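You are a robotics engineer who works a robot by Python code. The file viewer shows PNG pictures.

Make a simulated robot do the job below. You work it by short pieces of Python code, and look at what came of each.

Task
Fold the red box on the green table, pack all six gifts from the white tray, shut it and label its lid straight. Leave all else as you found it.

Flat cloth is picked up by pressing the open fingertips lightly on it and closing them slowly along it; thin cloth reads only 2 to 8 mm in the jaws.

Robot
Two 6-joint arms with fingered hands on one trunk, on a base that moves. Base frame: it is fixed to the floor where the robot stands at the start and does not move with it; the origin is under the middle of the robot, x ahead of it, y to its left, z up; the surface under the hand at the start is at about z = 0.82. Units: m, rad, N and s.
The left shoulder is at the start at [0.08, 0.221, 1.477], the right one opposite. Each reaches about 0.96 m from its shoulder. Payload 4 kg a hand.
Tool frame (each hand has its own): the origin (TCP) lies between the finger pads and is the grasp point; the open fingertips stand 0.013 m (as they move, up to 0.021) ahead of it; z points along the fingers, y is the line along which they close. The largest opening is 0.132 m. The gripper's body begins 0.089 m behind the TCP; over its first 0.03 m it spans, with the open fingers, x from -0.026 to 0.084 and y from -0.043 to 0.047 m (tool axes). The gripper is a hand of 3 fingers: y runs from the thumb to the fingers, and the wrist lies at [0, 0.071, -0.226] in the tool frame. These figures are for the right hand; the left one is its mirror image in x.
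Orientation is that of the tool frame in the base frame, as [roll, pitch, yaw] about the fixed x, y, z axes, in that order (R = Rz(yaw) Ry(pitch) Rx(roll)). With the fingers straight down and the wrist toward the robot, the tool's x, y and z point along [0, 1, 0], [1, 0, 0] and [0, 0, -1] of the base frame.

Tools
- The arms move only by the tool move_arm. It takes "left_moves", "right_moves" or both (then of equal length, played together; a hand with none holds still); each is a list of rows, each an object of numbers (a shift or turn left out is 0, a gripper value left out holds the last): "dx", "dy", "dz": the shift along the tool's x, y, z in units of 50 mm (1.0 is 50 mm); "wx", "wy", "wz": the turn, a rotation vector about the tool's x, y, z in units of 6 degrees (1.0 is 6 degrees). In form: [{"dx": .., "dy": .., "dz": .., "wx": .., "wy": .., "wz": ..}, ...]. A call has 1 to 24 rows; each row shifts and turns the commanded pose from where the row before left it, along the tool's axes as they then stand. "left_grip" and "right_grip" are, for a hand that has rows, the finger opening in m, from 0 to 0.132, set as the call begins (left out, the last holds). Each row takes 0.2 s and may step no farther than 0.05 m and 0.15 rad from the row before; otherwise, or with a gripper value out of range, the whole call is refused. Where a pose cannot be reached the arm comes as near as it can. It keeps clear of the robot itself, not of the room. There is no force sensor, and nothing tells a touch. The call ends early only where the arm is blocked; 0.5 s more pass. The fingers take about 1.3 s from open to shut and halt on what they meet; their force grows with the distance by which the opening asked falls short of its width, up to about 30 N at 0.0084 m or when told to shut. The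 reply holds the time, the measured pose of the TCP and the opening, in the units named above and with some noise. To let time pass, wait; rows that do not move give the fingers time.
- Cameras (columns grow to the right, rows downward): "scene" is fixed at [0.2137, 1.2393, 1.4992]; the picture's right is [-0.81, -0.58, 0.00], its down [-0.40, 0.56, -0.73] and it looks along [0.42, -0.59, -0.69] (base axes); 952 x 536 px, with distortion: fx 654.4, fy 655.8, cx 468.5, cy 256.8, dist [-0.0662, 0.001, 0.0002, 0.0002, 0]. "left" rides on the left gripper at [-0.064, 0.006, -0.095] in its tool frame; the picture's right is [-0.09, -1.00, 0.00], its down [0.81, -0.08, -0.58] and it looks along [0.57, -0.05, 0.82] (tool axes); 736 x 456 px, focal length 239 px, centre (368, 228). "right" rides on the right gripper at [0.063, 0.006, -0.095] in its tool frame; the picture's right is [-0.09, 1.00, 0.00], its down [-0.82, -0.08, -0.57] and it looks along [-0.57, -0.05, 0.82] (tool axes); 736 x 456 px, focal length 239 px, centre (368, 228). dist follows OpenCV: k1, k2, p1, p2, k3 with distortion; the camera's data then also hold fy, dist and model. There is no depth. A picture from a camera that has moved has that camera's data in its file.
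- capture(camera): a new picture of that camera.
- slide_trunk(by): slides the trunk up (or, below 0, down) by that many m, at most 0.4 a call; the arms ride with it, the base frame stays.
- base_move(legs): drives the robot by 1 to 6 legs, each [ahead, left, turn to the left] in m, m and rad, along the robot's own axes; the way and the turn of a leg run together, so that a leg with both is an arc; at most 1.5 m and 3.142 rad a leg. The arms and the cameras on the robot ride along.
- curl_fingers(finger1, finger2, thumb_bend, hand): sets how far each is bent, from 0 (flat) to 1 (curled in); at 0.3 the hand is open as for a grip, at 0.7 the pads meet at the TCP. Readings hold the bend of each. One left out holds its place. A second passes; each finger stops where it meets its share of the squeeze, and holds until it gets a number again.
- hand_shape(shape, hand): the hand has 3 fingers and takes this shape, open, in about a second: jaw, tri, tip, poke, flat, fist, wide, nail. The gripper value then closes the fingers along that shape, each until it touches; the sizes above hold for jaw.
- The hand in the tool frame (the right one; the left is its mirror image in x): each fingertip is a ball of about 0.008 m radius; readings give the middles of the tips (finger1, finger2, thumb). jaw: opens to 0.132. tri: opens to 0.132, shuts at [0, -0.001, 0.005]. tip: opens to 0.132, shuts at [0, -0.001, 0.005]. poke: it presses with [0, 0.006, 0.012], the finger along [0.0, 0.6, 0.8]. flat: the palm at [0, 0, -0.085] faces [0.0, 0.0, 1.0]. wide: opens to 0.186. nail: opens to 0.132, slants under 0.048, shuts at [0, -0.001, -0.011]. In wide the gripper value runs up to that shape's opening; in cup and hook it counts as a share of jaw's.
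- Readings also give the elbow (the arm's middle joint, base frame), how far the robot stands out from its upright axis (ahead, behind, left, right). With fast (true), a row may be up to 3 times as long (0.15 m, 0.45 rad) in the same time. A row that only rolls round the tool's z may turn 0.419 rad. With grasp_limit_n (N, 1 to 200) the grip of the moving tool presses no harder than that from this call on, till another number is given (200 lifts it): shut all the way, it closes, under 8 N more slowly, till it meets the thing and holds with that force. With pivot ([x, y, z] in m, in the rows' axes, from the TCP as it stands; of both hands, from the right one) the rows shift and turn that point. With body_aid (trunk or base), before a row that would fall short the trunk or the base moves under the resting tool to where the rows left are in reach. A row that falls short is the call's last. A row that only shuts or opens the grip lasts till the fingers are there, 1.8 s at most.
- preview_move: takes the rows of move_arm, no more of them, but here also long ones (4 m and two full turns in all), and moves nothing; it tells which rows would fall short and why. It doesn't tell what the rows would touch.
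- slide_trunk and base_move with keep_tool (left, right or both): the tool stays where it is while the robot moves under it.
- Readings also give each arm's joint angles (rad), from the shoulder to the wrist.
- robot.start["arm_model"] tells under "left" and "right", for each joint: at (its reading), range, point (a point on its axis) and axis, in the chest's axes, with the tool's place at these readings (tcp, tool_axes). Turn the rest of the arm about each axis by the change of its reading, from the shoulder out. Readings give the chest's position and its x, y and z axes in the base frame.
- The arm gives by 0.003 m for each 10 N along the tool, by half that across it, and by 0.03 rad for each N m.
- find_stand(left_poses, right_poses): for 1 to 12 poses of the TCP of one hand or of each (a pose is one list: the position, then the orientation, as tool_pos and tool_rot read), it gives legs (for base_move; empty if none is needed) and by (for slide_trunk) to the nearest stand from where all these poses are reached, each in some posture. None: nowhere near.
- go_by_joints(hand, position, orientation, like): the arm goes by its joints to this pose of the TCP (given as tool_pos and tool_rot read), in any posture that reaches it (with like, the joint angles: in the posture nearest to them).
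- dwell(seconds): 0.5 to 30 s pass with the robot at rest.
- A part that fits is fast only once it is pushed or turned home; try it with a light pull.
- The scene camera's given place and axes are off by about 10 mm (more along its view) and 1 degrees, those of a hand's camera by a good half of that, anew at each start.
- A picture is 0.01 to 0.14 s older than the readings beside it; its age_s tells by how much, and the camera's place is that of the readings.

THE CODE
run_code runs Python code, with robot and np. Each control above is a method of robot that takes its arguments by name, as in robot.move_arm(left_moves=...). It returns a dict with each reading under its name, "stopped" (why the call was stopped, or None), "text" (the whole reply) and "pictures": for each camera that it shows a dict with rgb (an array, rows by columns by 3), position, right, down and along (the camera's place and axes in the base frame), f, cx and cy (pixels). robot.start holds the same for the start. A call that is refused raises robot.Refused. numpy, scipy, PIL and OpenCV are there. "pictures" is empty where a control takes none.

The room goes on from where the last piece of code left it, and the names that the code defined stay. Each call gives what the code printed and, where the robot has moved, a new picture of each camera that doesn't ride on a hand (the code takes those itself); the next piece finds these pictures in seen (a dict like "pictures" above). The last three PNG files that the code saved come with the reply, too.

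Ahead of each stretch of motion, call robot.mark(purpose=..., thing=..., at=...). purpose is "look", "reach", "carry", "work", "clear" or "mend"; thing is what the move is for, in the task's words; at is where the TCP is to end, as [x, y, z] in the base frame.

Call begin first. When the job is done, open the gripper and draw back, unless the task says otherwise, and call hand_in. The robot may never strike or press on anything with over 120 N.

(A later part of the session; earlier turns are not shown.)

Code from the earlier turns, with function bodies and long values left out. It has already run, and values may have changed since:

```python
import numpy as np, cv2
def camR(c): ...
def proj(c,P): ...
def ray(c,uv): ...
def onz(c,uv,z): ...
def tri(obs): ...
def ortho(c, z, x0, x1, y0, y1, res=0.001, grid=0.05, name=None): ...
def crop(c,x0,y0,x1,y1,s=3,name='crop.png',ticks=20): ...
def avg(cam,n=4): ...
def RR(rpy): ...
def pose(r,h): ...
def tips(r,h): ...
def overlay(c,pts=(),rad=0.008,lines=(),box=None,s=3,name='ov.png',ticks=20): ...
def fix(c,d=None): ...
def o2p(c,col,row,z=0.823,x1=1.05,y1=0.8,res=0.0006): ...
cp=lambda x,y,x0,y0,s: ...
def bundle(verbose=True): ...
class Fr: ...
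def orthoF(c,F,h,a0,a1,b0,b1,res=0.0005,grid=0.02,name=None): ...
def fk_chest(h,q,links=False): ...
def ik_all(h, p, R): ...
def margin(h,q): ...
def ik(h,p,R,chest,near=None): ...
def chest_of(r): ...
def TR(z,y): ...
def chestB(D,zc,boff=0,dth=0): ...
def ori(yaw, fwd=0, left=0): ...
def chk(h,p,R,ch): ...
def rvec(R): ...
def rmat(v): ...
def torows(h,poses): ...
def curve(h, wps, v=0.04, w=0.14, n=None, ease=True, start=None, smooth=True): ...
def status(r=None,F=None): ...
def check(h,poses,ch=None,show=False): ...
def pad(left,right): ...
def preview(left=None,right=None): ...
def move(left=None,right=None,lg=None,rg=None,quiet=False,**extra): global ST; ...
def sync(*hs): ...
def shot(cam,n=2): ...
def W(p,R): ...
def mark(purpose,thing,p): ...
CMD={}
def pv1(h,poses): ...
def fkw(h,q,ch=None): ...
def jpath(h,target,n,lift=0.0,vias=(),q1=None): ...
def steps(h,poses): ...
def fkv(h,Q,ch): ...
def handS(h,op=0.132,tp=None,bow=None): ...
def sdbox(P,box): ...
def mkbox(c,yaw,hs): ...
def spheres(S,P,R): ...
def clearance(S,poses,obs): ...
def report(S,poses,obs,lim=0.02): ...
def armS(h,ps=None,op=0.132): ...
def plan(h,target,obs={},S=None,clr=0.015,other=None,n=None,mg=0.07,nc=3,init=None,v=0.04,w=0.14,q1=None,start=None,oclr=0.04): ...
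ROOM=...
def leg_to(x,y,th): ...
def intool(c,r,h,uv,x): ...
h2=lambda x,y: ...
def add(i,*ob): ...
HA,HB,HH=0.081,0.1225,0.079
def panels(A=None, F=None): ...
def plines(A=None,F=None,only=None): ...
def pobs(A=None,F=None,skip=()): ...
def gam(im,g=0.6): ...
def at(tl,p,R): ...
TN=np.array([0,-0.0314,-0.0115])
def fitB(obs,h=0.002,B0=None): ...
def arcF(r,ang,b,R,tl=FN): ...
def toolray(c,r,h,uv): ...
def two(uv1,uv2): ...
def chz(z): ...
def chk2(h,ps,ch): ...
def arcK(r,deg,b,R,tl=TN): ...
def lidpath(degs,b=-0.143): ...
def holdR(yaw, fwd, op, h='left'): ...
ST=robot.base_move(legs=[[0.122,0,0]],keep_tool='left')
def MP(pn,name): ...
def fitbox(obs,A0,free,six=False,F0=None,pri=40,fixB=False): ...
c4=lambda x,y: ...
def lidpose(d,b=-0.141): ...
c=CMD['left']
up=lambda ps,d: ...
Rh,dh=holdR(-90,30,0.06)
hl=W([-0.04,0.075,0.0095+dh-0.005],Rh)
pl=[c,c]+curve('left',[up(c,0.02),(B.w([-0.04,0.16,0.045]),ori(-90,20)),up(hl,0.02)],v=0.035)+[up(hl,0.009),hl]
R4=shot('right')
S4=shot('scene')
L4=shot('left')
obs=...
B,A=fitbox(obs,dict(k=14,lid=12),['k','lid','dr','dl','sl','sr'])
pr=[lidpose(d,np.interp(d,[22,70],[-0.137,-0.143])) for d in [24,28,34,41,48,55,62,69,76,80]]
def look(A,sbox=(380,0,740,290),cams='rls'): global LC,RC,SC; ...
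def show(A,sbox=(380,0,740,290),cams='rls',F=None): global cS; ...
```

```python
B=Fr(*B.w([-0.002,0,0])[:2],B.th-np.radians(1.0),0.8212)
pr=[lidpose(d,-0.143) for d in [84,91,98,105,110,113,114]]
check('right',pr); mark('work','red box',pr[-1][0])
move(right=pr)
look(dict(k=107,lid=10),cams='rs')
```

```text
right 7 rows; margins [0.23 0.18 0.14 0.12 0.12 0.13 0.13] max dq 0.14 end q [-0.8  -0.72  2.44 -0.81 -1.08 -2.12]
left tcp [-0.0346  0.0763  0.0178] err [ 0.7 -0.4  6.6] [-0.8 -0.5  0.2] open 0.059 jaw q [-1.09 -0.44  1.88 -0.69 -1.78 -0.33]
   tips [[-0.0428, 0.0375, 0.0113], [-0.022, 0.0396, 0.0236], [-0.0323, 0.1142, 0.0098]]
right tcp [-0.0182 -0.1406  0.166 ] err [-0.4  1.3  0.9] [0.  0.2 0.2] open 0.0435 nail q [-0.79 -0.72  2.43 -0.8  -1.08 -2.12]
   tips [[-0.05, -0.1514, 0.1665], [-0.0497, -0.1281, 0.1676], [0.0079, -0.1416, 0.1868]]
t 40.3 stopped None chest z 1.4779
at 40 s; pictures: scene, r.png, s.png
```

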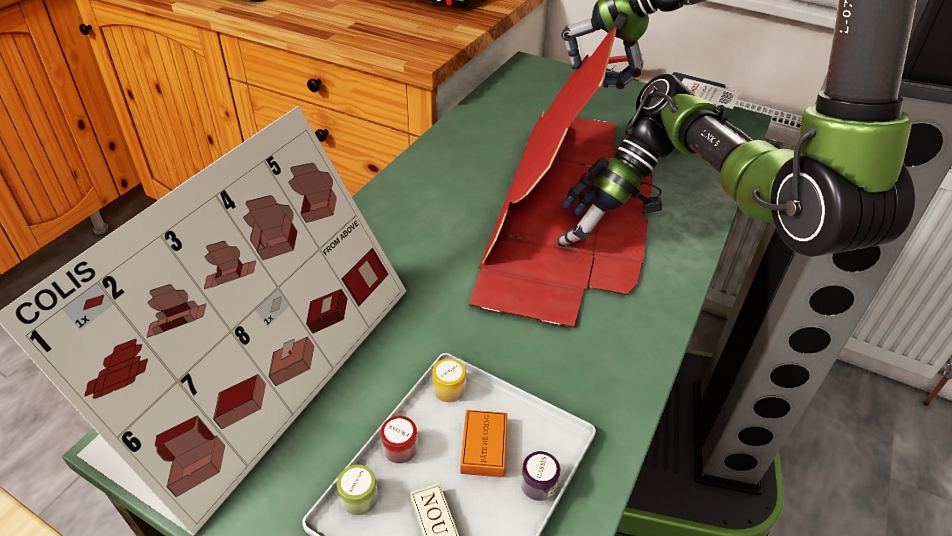

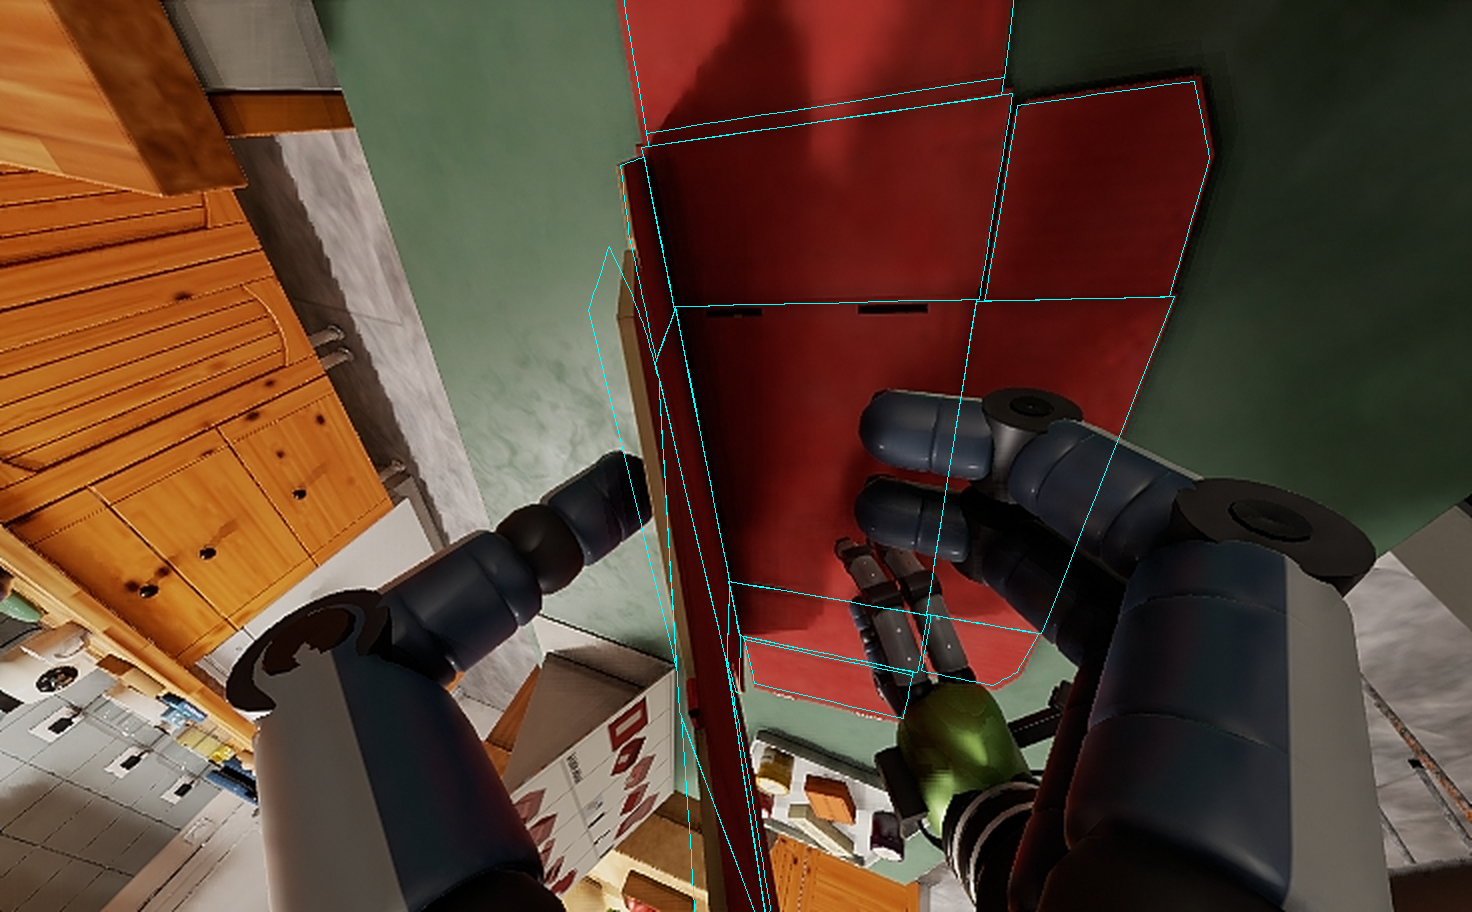

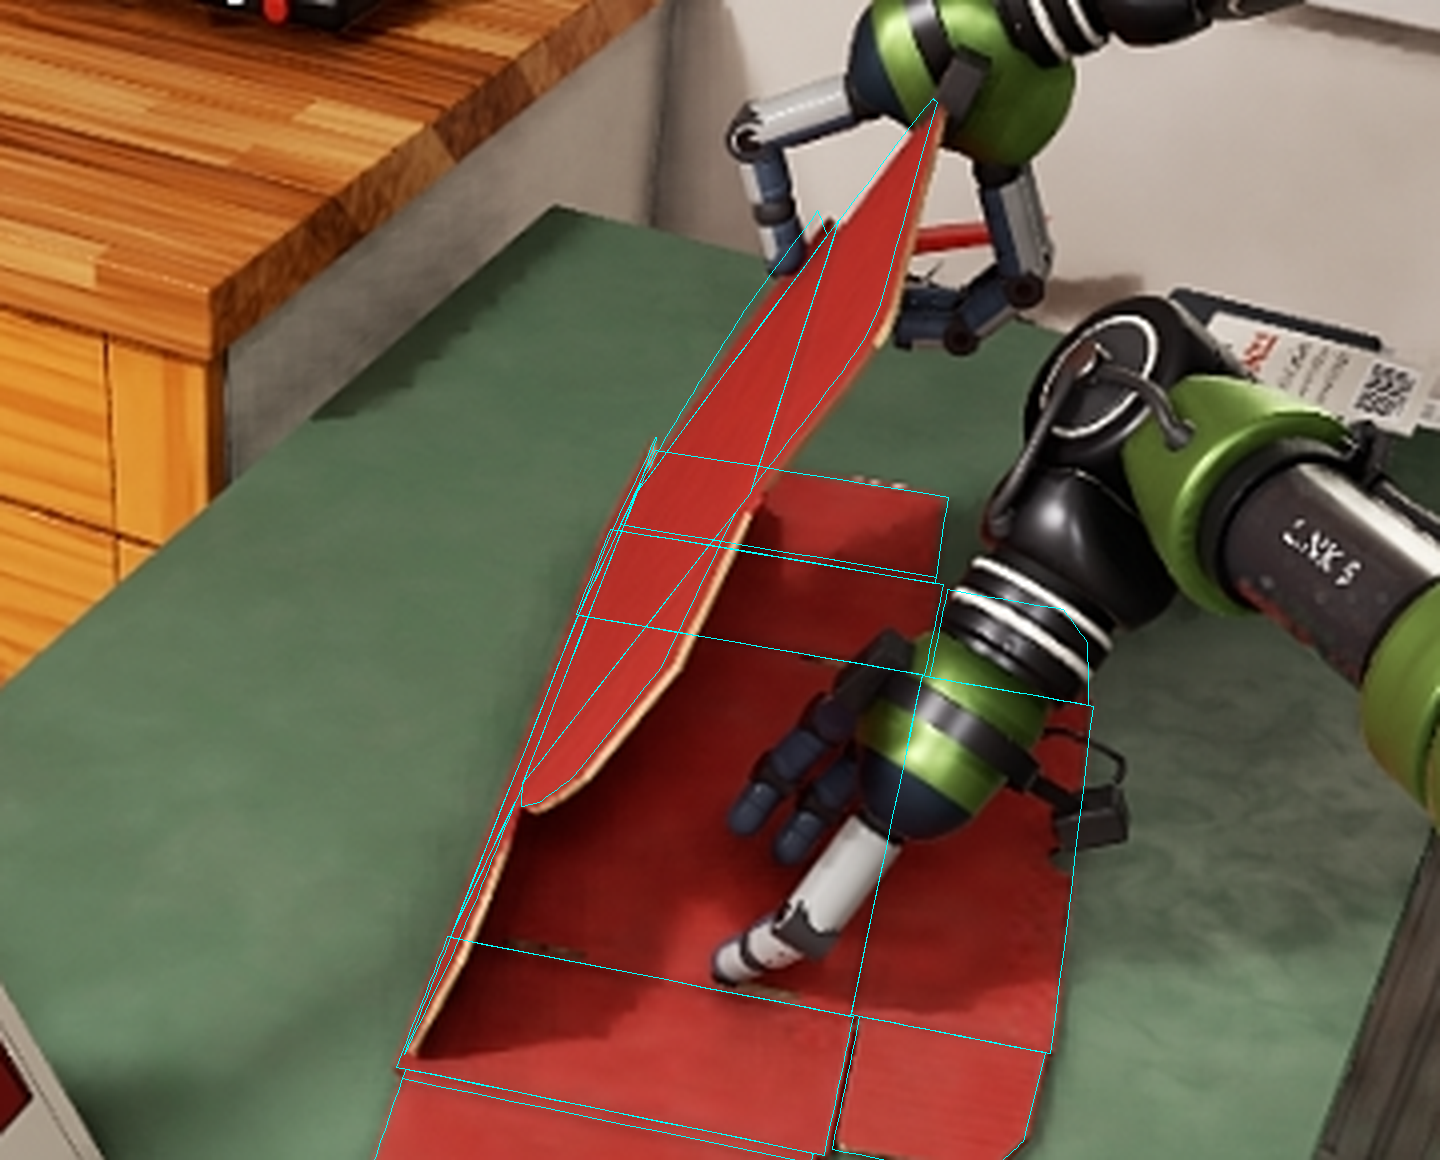

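```python
pr=[lidpose(d,-0.143) for d in [111,105,98,91,86,83]]
mark('clear','red box',pr[-1][0])
move(right=pr)
look(dict(k=88,lid=2),cams='rs')
```

```text
left tcp [-0.0348  0.0765  0.0178] err [ 0.6 -0.1  6.6] [-0.9 -0.4  0.2] open 0.059 jaw q [-1.09 -0.44  1.88 -0.68 -1.78 -0.33]
   tips [[-0.0429, 0.0378, 0.0113], [-0.0222, 0.0399, 0.0236], [-0.0324, 0.1145, 0.0097]]
right tcp [ 0.0834 -0.1385  0.1832] err [-0.5  2.   1.1] [0.1 0.3 0.2] open 0.0442 nail q [-0.36 -0.3   2.33 -0.33 -1.31 -2.7 ]
   tips [[0.052, -0.1479, 0.1905], [0.0536, -0.1246, 0.1916], [0.1133, -0.1409, 0.1979]]
t 42.0 stopped None chest z 1.478
at 42 s; pictures: scene, r.png, s.png
```

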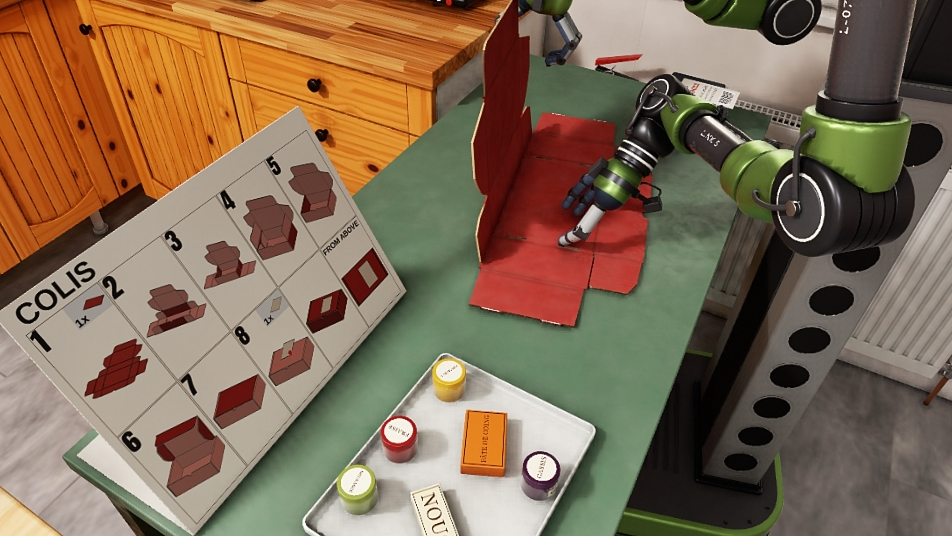

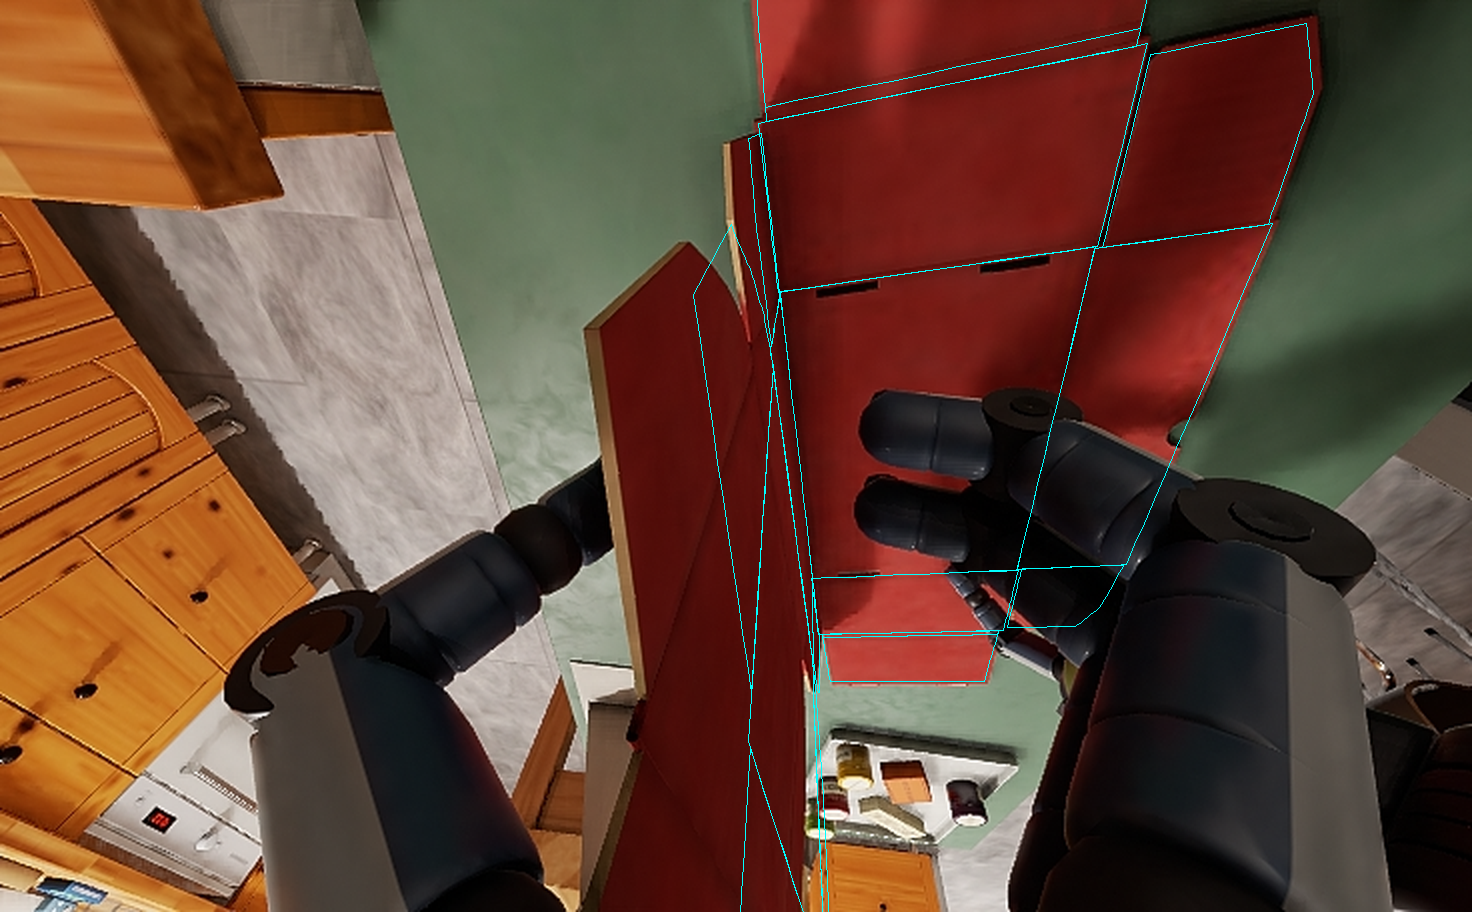

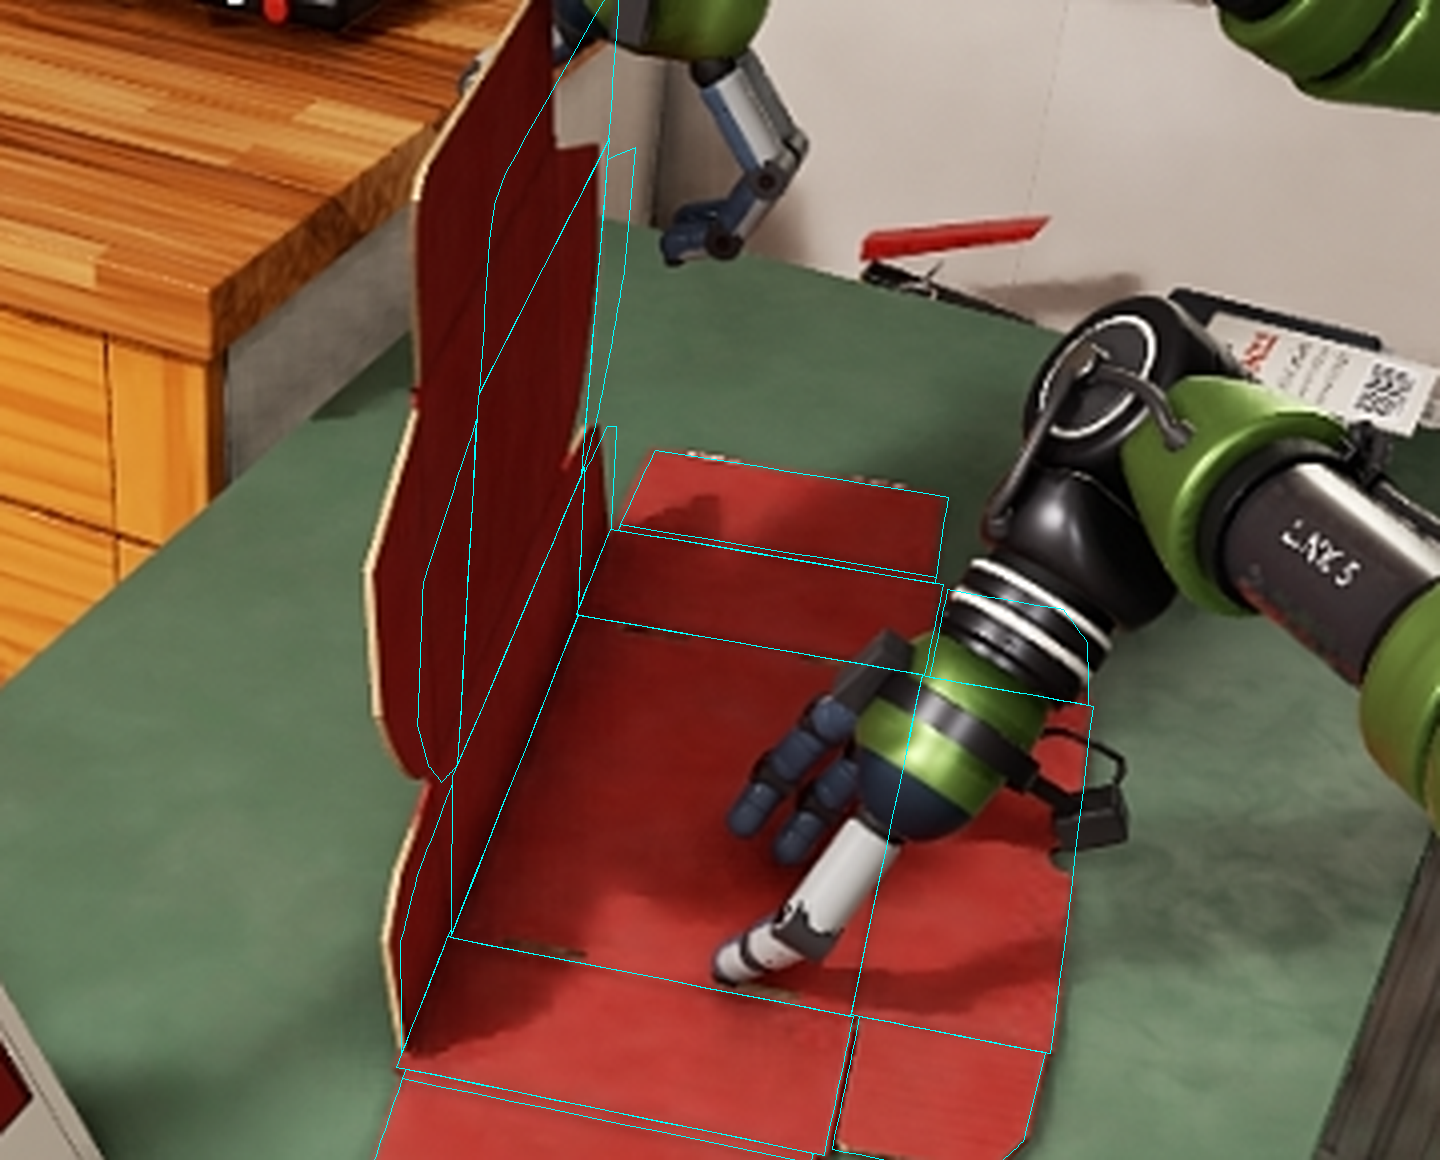

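```python
obs=[(RC,h2(847,289),'rf'),(RC,h2(1015,263),'rn'),(RC,h2(598,330),('dr',4)),(RC,h2(689,243),('dr',3)),(RC,h2(641,739),('lid',1)),(RC,h2(731,143),('ekr',2)),(RC,h2(1317,16),('efr',2)),(RC,h2(1278,221),('front',2)),
 (SC,cS(419,396),('lid',2)),(SC,cS(374,570),('dl',4)),(SC,cS(382,716),('dl',3)),(SC,cS(391,942),('ekl',2)),(SC,cS(598,146),('dr',4)),(SC,cS(556,146),('dr',5)),(SC,cS(422,198),('tuck',5)),(SC,cS(430,780),('lid',3)),(SC,cS(1060,1052),('front',1))]
B,A=fitbox(obs,dict(k=80,lid=5),['k','lid','dr','dl','tuck','ekl','ekr'])
show(A,cams='rs')
```

```text
Fr(0.5980,0.4092,20.67 deg) h,roll,pitch 0.0 [-0. -0.] {'k': 80.8, 'lid': 4.4, 'dr': 2.6, 'dl': -2.2, 'tuck': -0.5, 'ekl': -1.6, 'ekr': 0.2}
  res [1.7 1.5 3.6 1.1 1.3 2.9 4.8 1.  1.7 3.  2.3 1.  0.4 3.  1.2 4.6 0.8]
at 42 s; pictures: r.png, s.png
```

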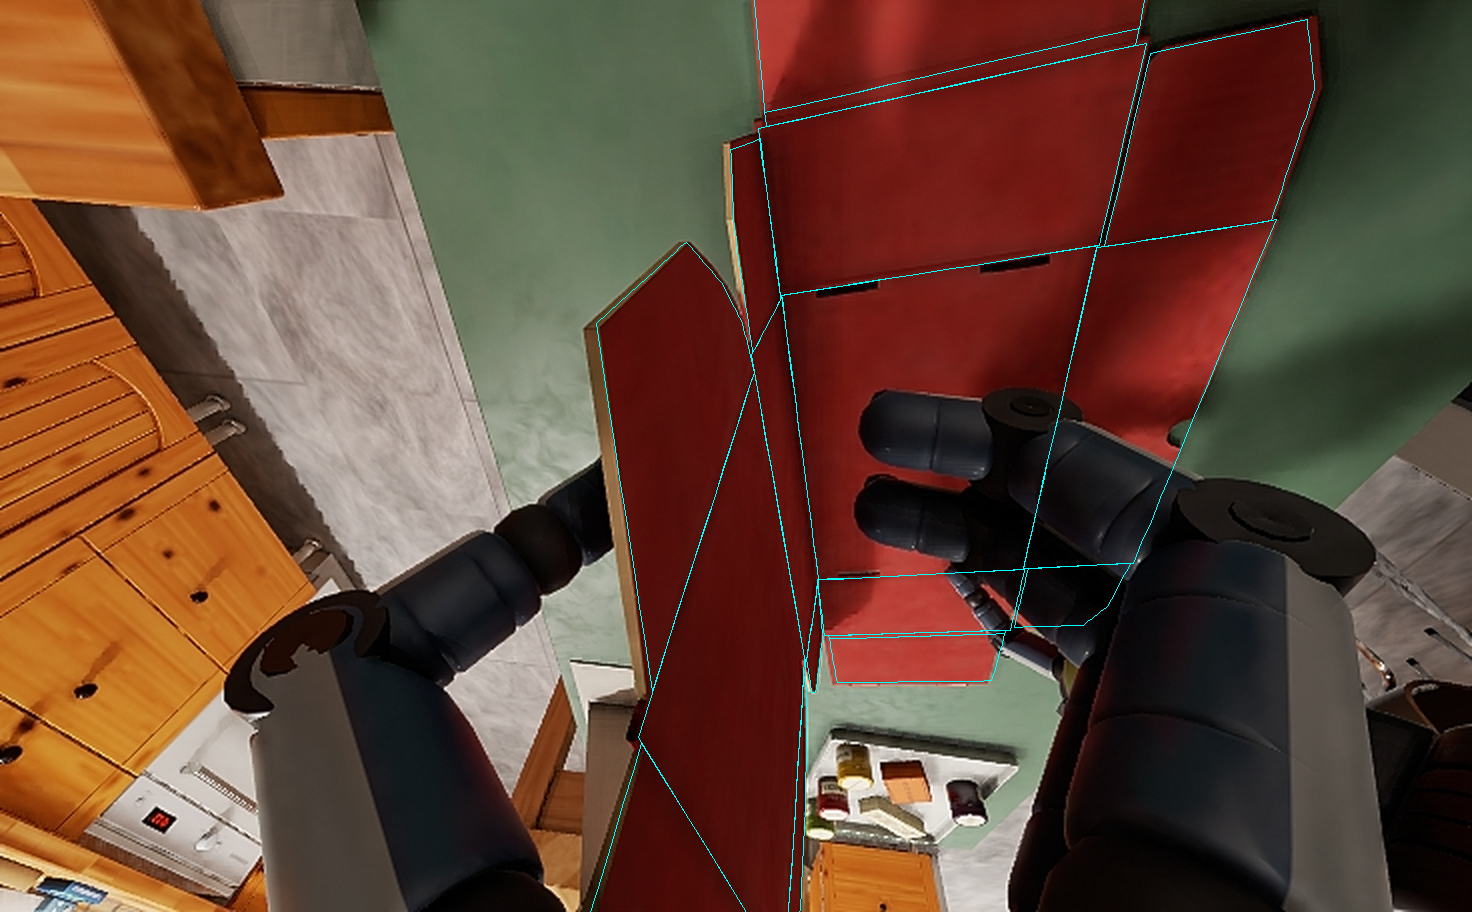

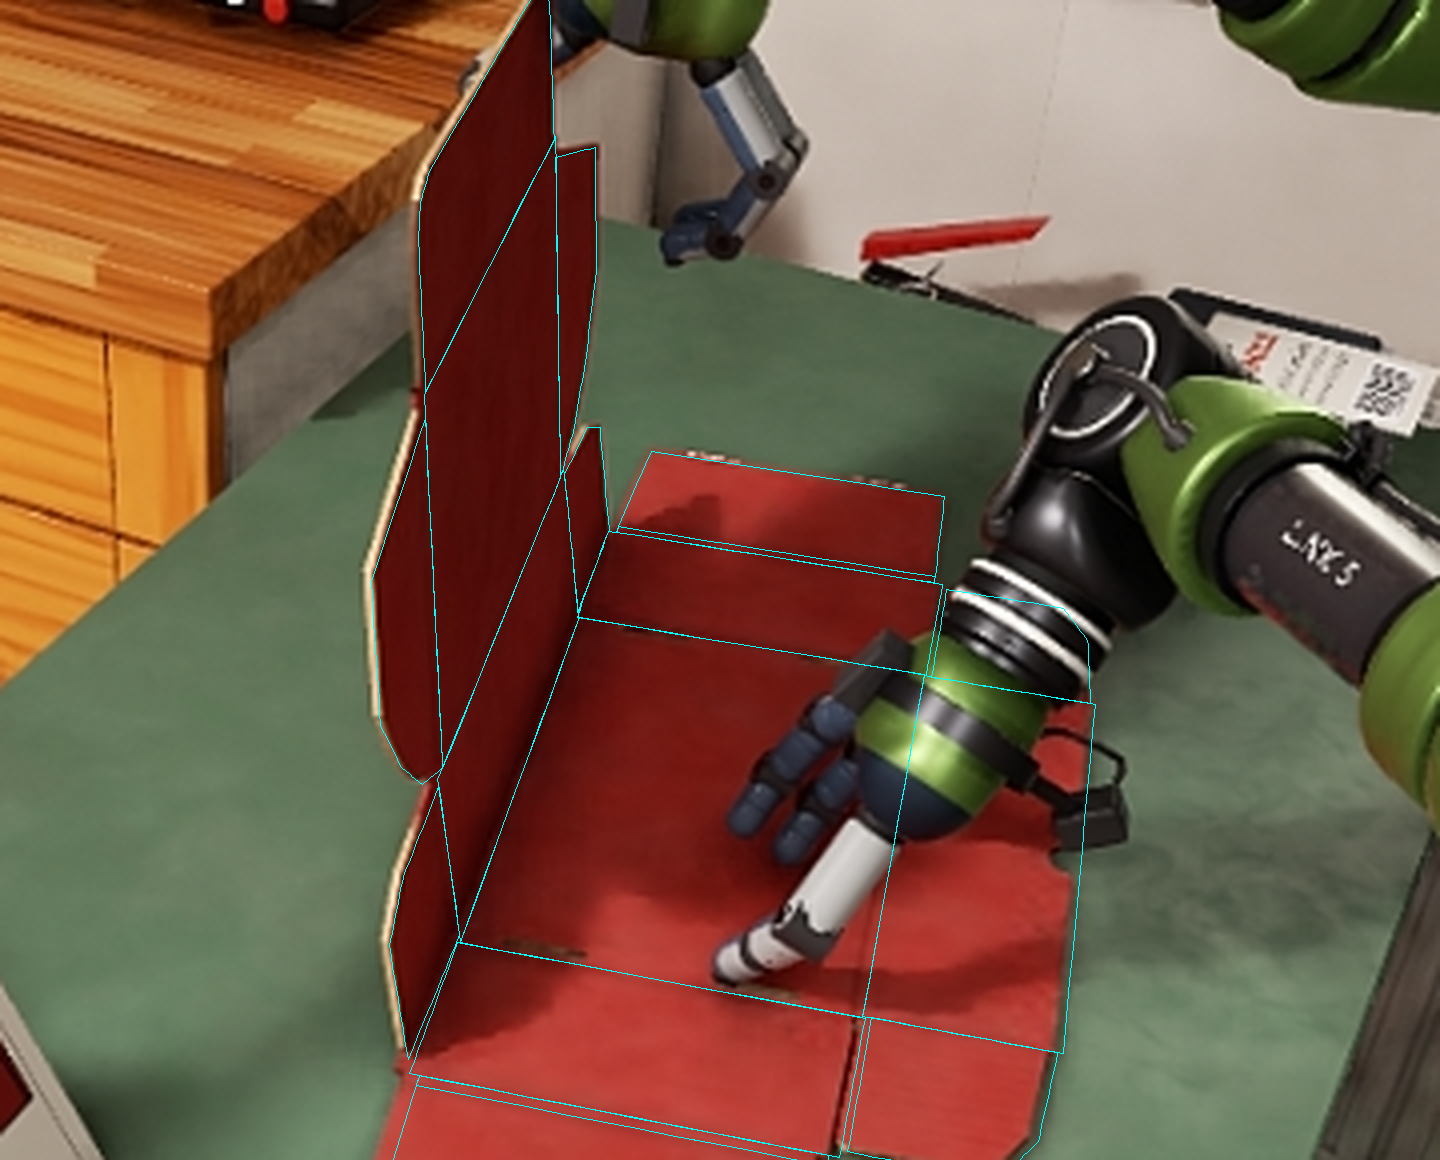

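```python
B=Fr(*B.w([0.001,0,0])[:2],np.radians(20.2),0.8212)
pr=[lidpose(d,-0.143) for d in [80,75,70,67]]
mark('clear','red box',pr[-1][0])
move(right=pr)
look(dict(k=66,lid=2),cams='rs')
```

```text
left tcp [-0.0324  0.0756  0.0178] err [ 0.7 -0.4  6.6] [-1.1 -0.2  0.2] open 0.0596 jaw q [-1.09 -0.44  1.88 -0.68 -1.78 -0.33]
   tips [[-0.0409, 0.0369, 0.0115], [-0.02, 0.0389, 0.0237], [-0.0298, 0.1135, 0.0096]]
right tcp [ 0.1355 -0.137   0.1689] err [0.3 2.5 0. ] [-0.1  0.1  0.1] open 0.045 nail q [-0.28 -0.1   2.13 -0.27 -1.41 -2.76]
   tips [[0.1047, -0.1455, 0.1796], [0.1072, -0.1222, 0.1804], [0.1667, -0.1404, 0.1803]]
t 43.3 stopped None chest z 1.4779
at 43 s; pictures: scene, r.png, s.png
```

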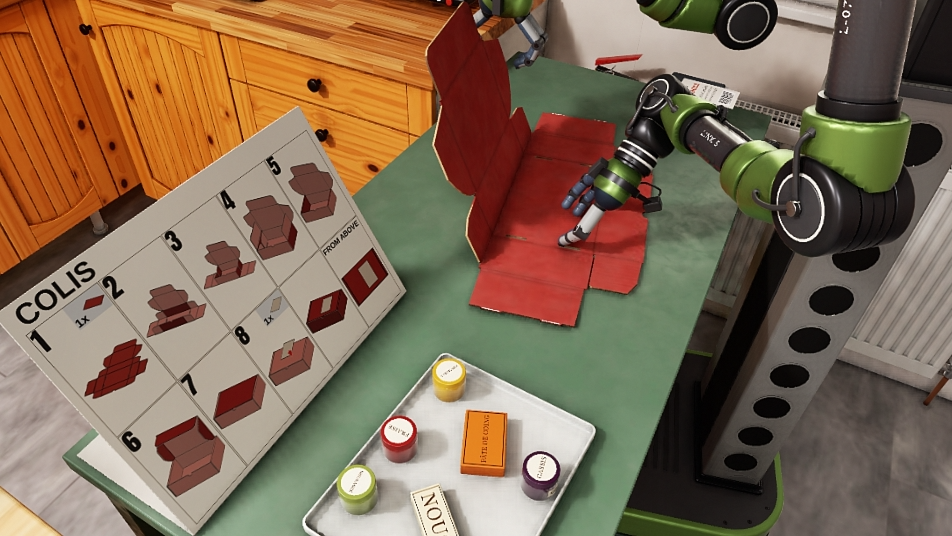

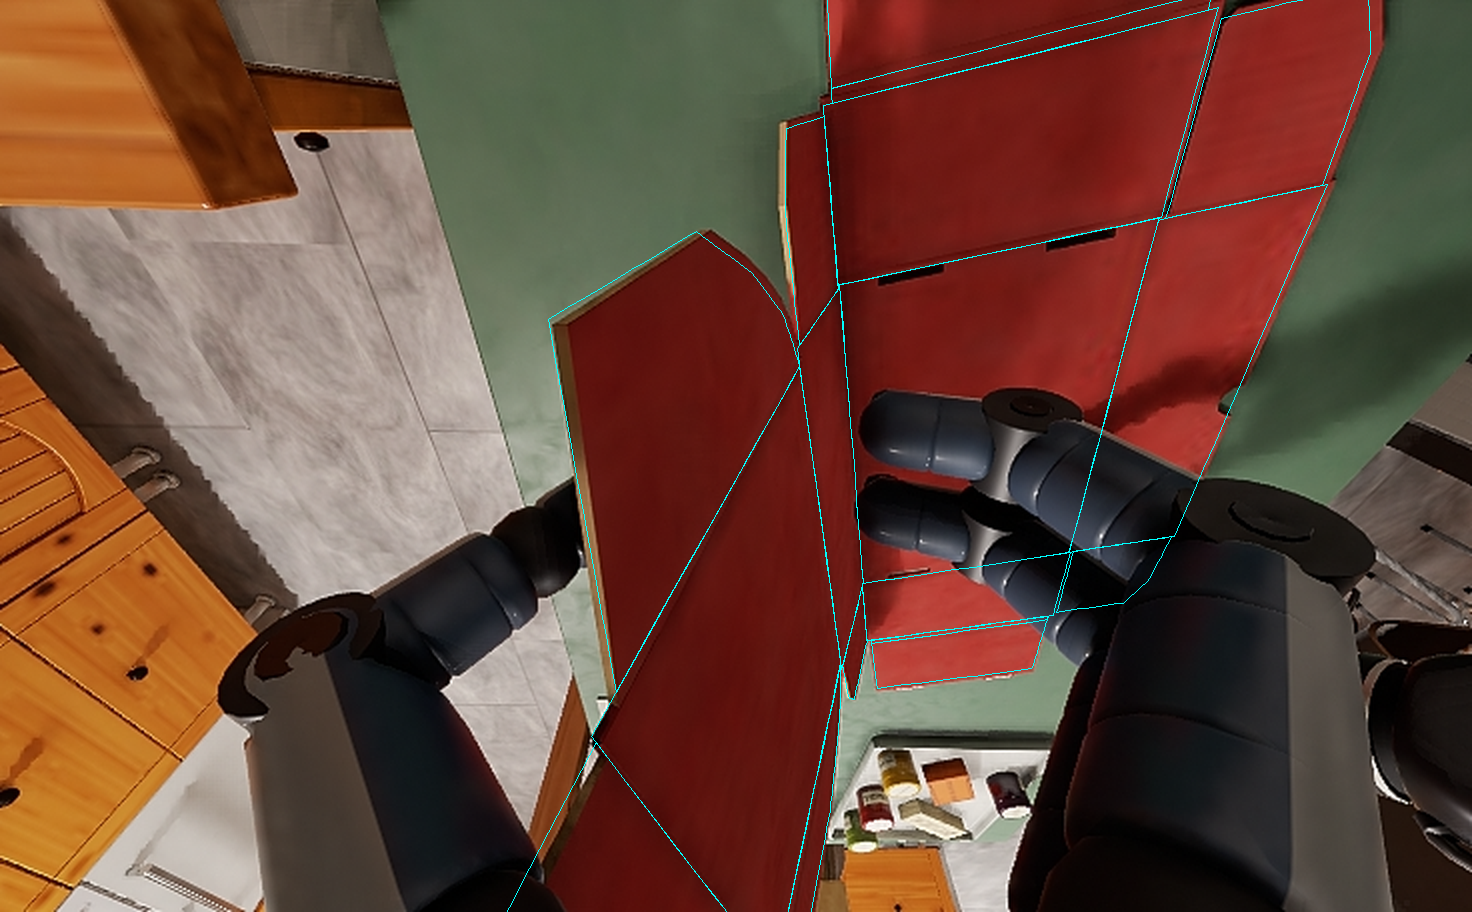

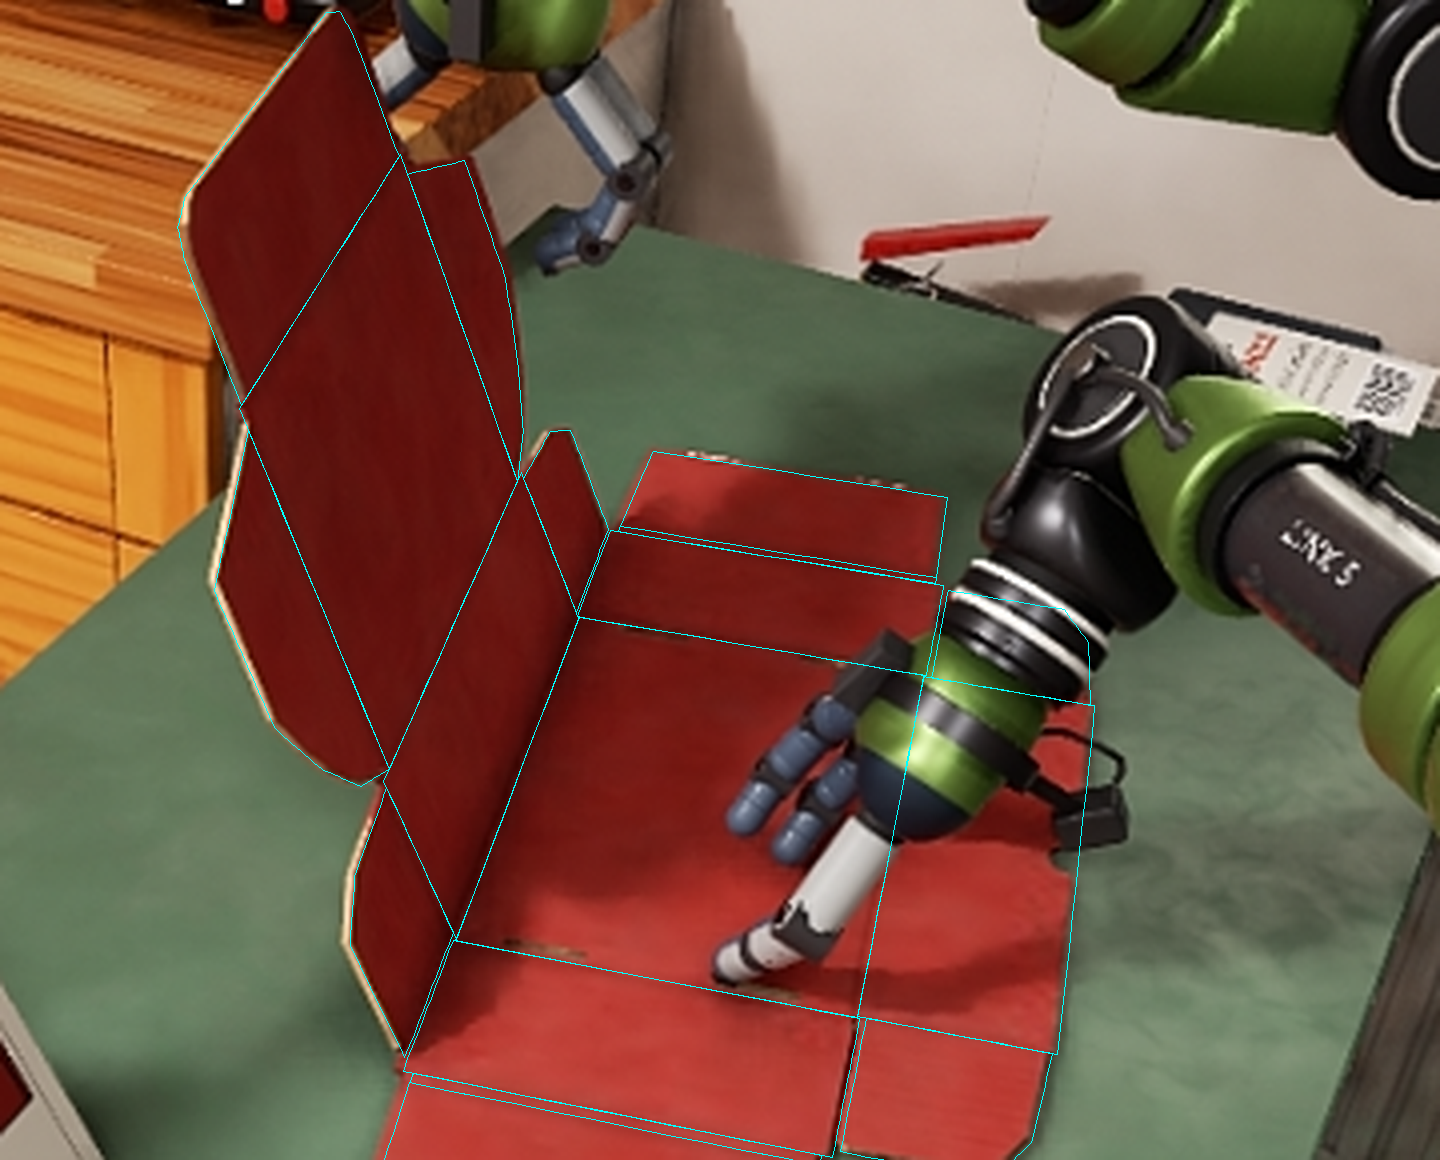

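```python
def handS(h,op=0.132,tp=None,nail=False):
    sx=1 if h=='right' else -1
    if tp is None: tp=[[.012*sx,op/2+.008,-.011 if nail else .005],[-.012*sx,op/2+.008,-.011 if nail else .005],[0,-op/2-.009,-.0115 if nail else .004]]
    S=[]
    for t,b,sg in zip(tp,[[.013*sx,.032,-.101],[-.013*sx,.032,-.101],[0,-.03,-.097]],[1,1,-1]):
        t=np.array(t,float); b=np.array(b); v=t-b; Ln=np.linalg.norm(v); e=v/Ln; nrm=np.array([0,e[2],-e[1]])*sg
        l=np.array([0.053,0.033,0.027]); lo,hi=0,1.5
        for _ in range(25):
            k=(lo+hi)/2; an=np.array([0,k,1.55*k]); X=np.r_[0,np.cumsum(l*np.cos(an))]; Y=np.r_[0,np.cumsum(-l*np.sin(an))]
            if np.hypot(X[-1],Y[-1])>Ln: lo=k
            else: hi=k
        th=-np.arctan2(Y[-1],X[-1]); J=b+np.outer(X*np.cos(th)-Y*np.sin(th),e)+np.outer(X*np.sin(th)+Y*np.cos(th),nrm); J[-1]=t
        sc=np.r_[0,np.cumsum(l)]/l.sum()
        for s in [0,.12,.24,.36,.469,.57,.67,.761,.84,.92,1]: S.append(np.r_[[np.interp(s,sc,J[:,i]) for i in range(3)],0.0115-0.0035*s])
    S+=[[0,.003,-.126,.041],[.066*sx,.006,-.105,.021],[-.022*sx,.015,-.135,.022],[0,.035,-.175,.038],[0,.071,-.226,.046]]
    return np.array(S)
print(handS('right',0.044,nail=True)[[4,7,10,26,29,32]],handS('right')[[4,7,10,26,29,32]])
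def deep(d,b=-0.145):
    if d<=90: return lidpose(d,b)
    tilt=np.interp(d,[90,115,140,170],[8,6,-4,-14]); yaw=np.interp(d,[90,110],[176,180]); a=np.radians(d)
    return at(TN,[HA+0.196*np.cos(a)+0.009*np.sin(a),b,0.001+0.196*np.sin(a)-0.009*np.cos(a)],ori(yaw,tilt))
ds=[70,76,84,92,100,108,116,124,132,140,148,155,161,166,170]
pr=[deep(d) for d in ds]; check('right',pr,show=True)
SR=handS('right',0.044,nail=True)
for d,p in zip(ds,pr): report(SR,[p],pobs(dict(k=d-6.5,lid=10),skip=['dr']),0.004)
def holdR(yaw,fwd,op,left=0,h='left'):
    # lean as asked, then roll about the tool's x so that the thumb and the lower finger both touch
    tp=np.array([[.012,op/2+.008,.0047],[-.012,op/2+.008,.0047],[0,-op/2-.009,.0037]]); best=None
    for l in np.arange(-40,40,0.1):
        R=ori(yaw,fwd,left)@rmat([np.radians(l),0,0]); z=(tp@R.T)[:,2]; e=abs(min(z[:2])-z[2])
        if best is None or e<best[0]: best=(e,R,-z[2])
    return best[1],best[2]
Rh,dh=holdR(-150,5,0.10,-10); hl=W([0.0,0.248,0.0095+dh-0.004],Rh)
SL=handS('left',0.10); print(chk2('left',hl,chest_of(ST)),B.l(hl[0]+SL[[10,21,32],:3]@hl[1].T))
for d in ds: report(SL,[hl],pobs(dict(k=d-6.5,lid=10),skip=['sl','il','tl']),0.02)
report(SL,[hl],ROOM,0.05)
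print(robot.preview_move(left_moves=torows('left',[hl]*len(pr)),right_moves=torows('right',pr))['text'])
```

```text
[[ 0.0125  0.0633 -0.0582  0.0099]
 [ 0.0122  0.0514 -0.0274  0.0088]
 [ 0.012   0.03   -0.011   0.008 ]
 [ 0.     -0.0653 -0.0574  0.0099]
 [ 0.     -0.0533 -0.0267  0.0088]
 [ 0.     -0.031  -0.0115  0.008 ]] [[ 0.0125  0.0515 -0.0517  0.0099]
 [ 0.0122  0.0637 -0.0211  0.0088]
 [ 0.012   0.074   0.005   0.008 ]
 [ 0.     -0.0612 -0.0542  0.0099]
 [ 0.     -0.0713 -0.0228  0.0088]
 [ 0.     -0.075   0.004   0.008 ]]
[ 0.126 -0.142  0.172] [-0.29 -0.14  2.17 -0.27 -1.39 -2.76]
[ 0.107 -0.142  0.178] [-0.32 -0.21  2.25 -0.3  -1.36 -2.74]
[ 0.081 -0.142  0.182] [-0.37 -0.31  2.33 -0.34 -1.3  -2.69]
[ 0.054 -0.143  0.182] [-0.42 -0.42  2.39 -0.39 -1.23 -2.64]
[ 0.026 -0.144  0.18 ] [-0.47 -0.49  2.43 -0.4  -1.22 -2.61]
[-0.001 -0.145  0.175] [-0.52 -0.57  2.46 -0.42 -1.2  -2.57]
[-0.027 -0.145  0.167] [-0.6  -0.64  2.48 -0.47 -1.19 -2.48]
[-0.052 -0.145  0.156] [-0.66 -0.68  2.47 -0.47 -1.22 -2.43]
[-0.075 -0.145  0.142] [-0.71 -0.71  2.46 -0.46 -1.24 -2.37]
[-0.095 -0.145  0.125] [-0.75 -0.73  2.42 -0.45 -1.25 -2.32]
[-0.113 -0.145  0.105] [-0.79 -0.74  2.38 -0.43 -1.25 -2.27]
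[-0.126 -0.145  0.086] [-0.81 -0.74  2.33 -0.41 -1.23 -2.24]
[-0.134 -0.145  0.068] [-0.81 -0.74  2.28 -0.39 -1.21 -2.22]
[-0.14  -0.145  0.053] [-0.8  -0.73  2.23 -0.37 -1.19 -2.22]
[-0.144 -0.145  0.04 ] [-0.79 -0.72  2.19 -0.35 -1.18 -2.23]
right 15 rows; margins [0.24 0.26 0.24 0.18 0.13 0.1  0.09 0.09 0.11 0.14 0.19 0.24 0.29 0.33 0.37] max dq 0.10 end q [-0.79 -0.72  2.19 -0.35 -1.18 -2.23]
   near tuck 0.0033 row 0 sphere 33
   near tuck -0.0051 row 0 sphere 33
   near tuck -0.0064 row 0 sphere 33
   near tuck -0.0006 row 0 sphere 33
[ 0.21 -0.52  1.97 -0.04 -0.76 -2.77] m=0.23 elb=[-0.4   0.17  0.31] [[-0.0559  0.2285  0.0051]
 [-0.0441  0.2081  0.0098]
 [ 0.0515  0.2766  0.0052]]
   near dl 0.0190 row 0 sphere 18
   near dl 0.0182 row 0 sphere 19
   near table -0.0022 row 0 sphere 10
every row is in reach
left fingertips at the last pose, as now bent (base frame): [[0.481, 0.62, 0.824], [0.5, 0.606, 0.829], [0.54, 0.672, 0.825]]
right fingertips at the last pose, as now bent (base frame): [[0.493, 0.204, 0.88], [0.485, 0.227, 0.88], [0.545, 0.236, 0.866]]
at 43 s; pictures: scene
```

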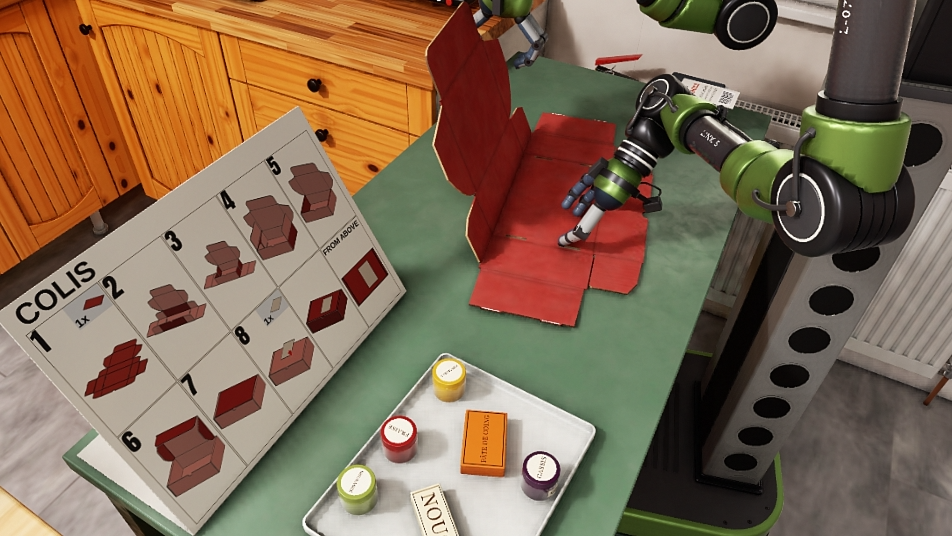

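```python
c=CMD['left']
pl=curve('left',[up(c,0.02),(B.w([-0.02,0.17,0.045]),ori(-120,17,-4)),up(hl,0.02)],v=0.04)+[up(hl,0.008),hl]
check('left',pl); report(SL,pl,pobs(dict(k=66,lid=2),skip=['base','sl','il','tl']),0.02); print(steps('left',pl))
mark('reach','red box',hl[0])
move(pl[:1],quiet=True); move(pl[1:],lg=0.10)
ds=[70,77,86,96,106,116,126,136,144,149,151,151,151]
pr=[deep(d,np.interp(d,[67,100],[-0.143,-0.15])) for d in ds]
mark('work','red box',pr[-1][0])
move(right=pr)
look(dict(k=145,lid=10),cams='rs',sbox=(420,30,780,330))
```

```text
left 12 rows; margins [0.19 0.25 0.34 0.46 0.51 0.48 0.46 0.46 0.43 0.22 0.22 0.22] max dq 0.55 end q [ 0.22 -0.53  1.98 -0.04 -0.76 -2.78]
(np.float64(0.03996890209898841), np.float64(0.1400225214891364))
left tcp [0.003  0.2497 0.0169] err [3.  1.7 6.1] [ 0.2 -0.2 -0. ] open 0.0988 jaw q [ 0.22 -0.53  2.   -0.04 -0.76 -2.78]
   tips [[-0.053, 0.2299, 0.0113], [-0.0406, 0.2098, 0.015], [0.0546, 0.2783, 0.0109]]
right tcp [ 0.1357 -0.1401  0.1689] err [ 0.5 -0.5  0. ] [-0.1  0.1  0. ] open 0.0443 nail q [-0.29 -0.1   2.13 -0.27 -1.4  -2.76]
   tips [[0.105, -0.1485, 0.1796], [0.1074, -0.1253, 0.1804], [0.1674, -0.1431, 0.1802]]
t 46.7 stopped None chest z 1.4767
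left tcp [0.0031 0.2498 0.017 ] err [3.1 1.8 6.2] [ 0.3 -0.1 -0.2] open 0.0967 jaw q [ 0.22 -0.53  2.   -0.04 -0.77 -2.78]
   tips [[-0.0529, 0.2301, 0.0114], [-0.0393, 0.2123, 0.0162], [0.054, 0.2773, 0.012]]
right tcp [-0.1195 -0.1505  0.0966] err [-0.8 -0.5 -0.1] [ 0.1 -0.2  0. ] open 0.0441 nail q [-0.78 -0.76  2.36 -0.43 -1.22 -2.26]
   tips [[-0.1479, -0.1623, 0.1104], [-0.1479, -0.1389, 0.1113], [-0.0867, -0.1501, 0.1044]]
t 49.8 stopped None chest z 1.4763
at 50 s; pictures: scene, r.png, s.png
```

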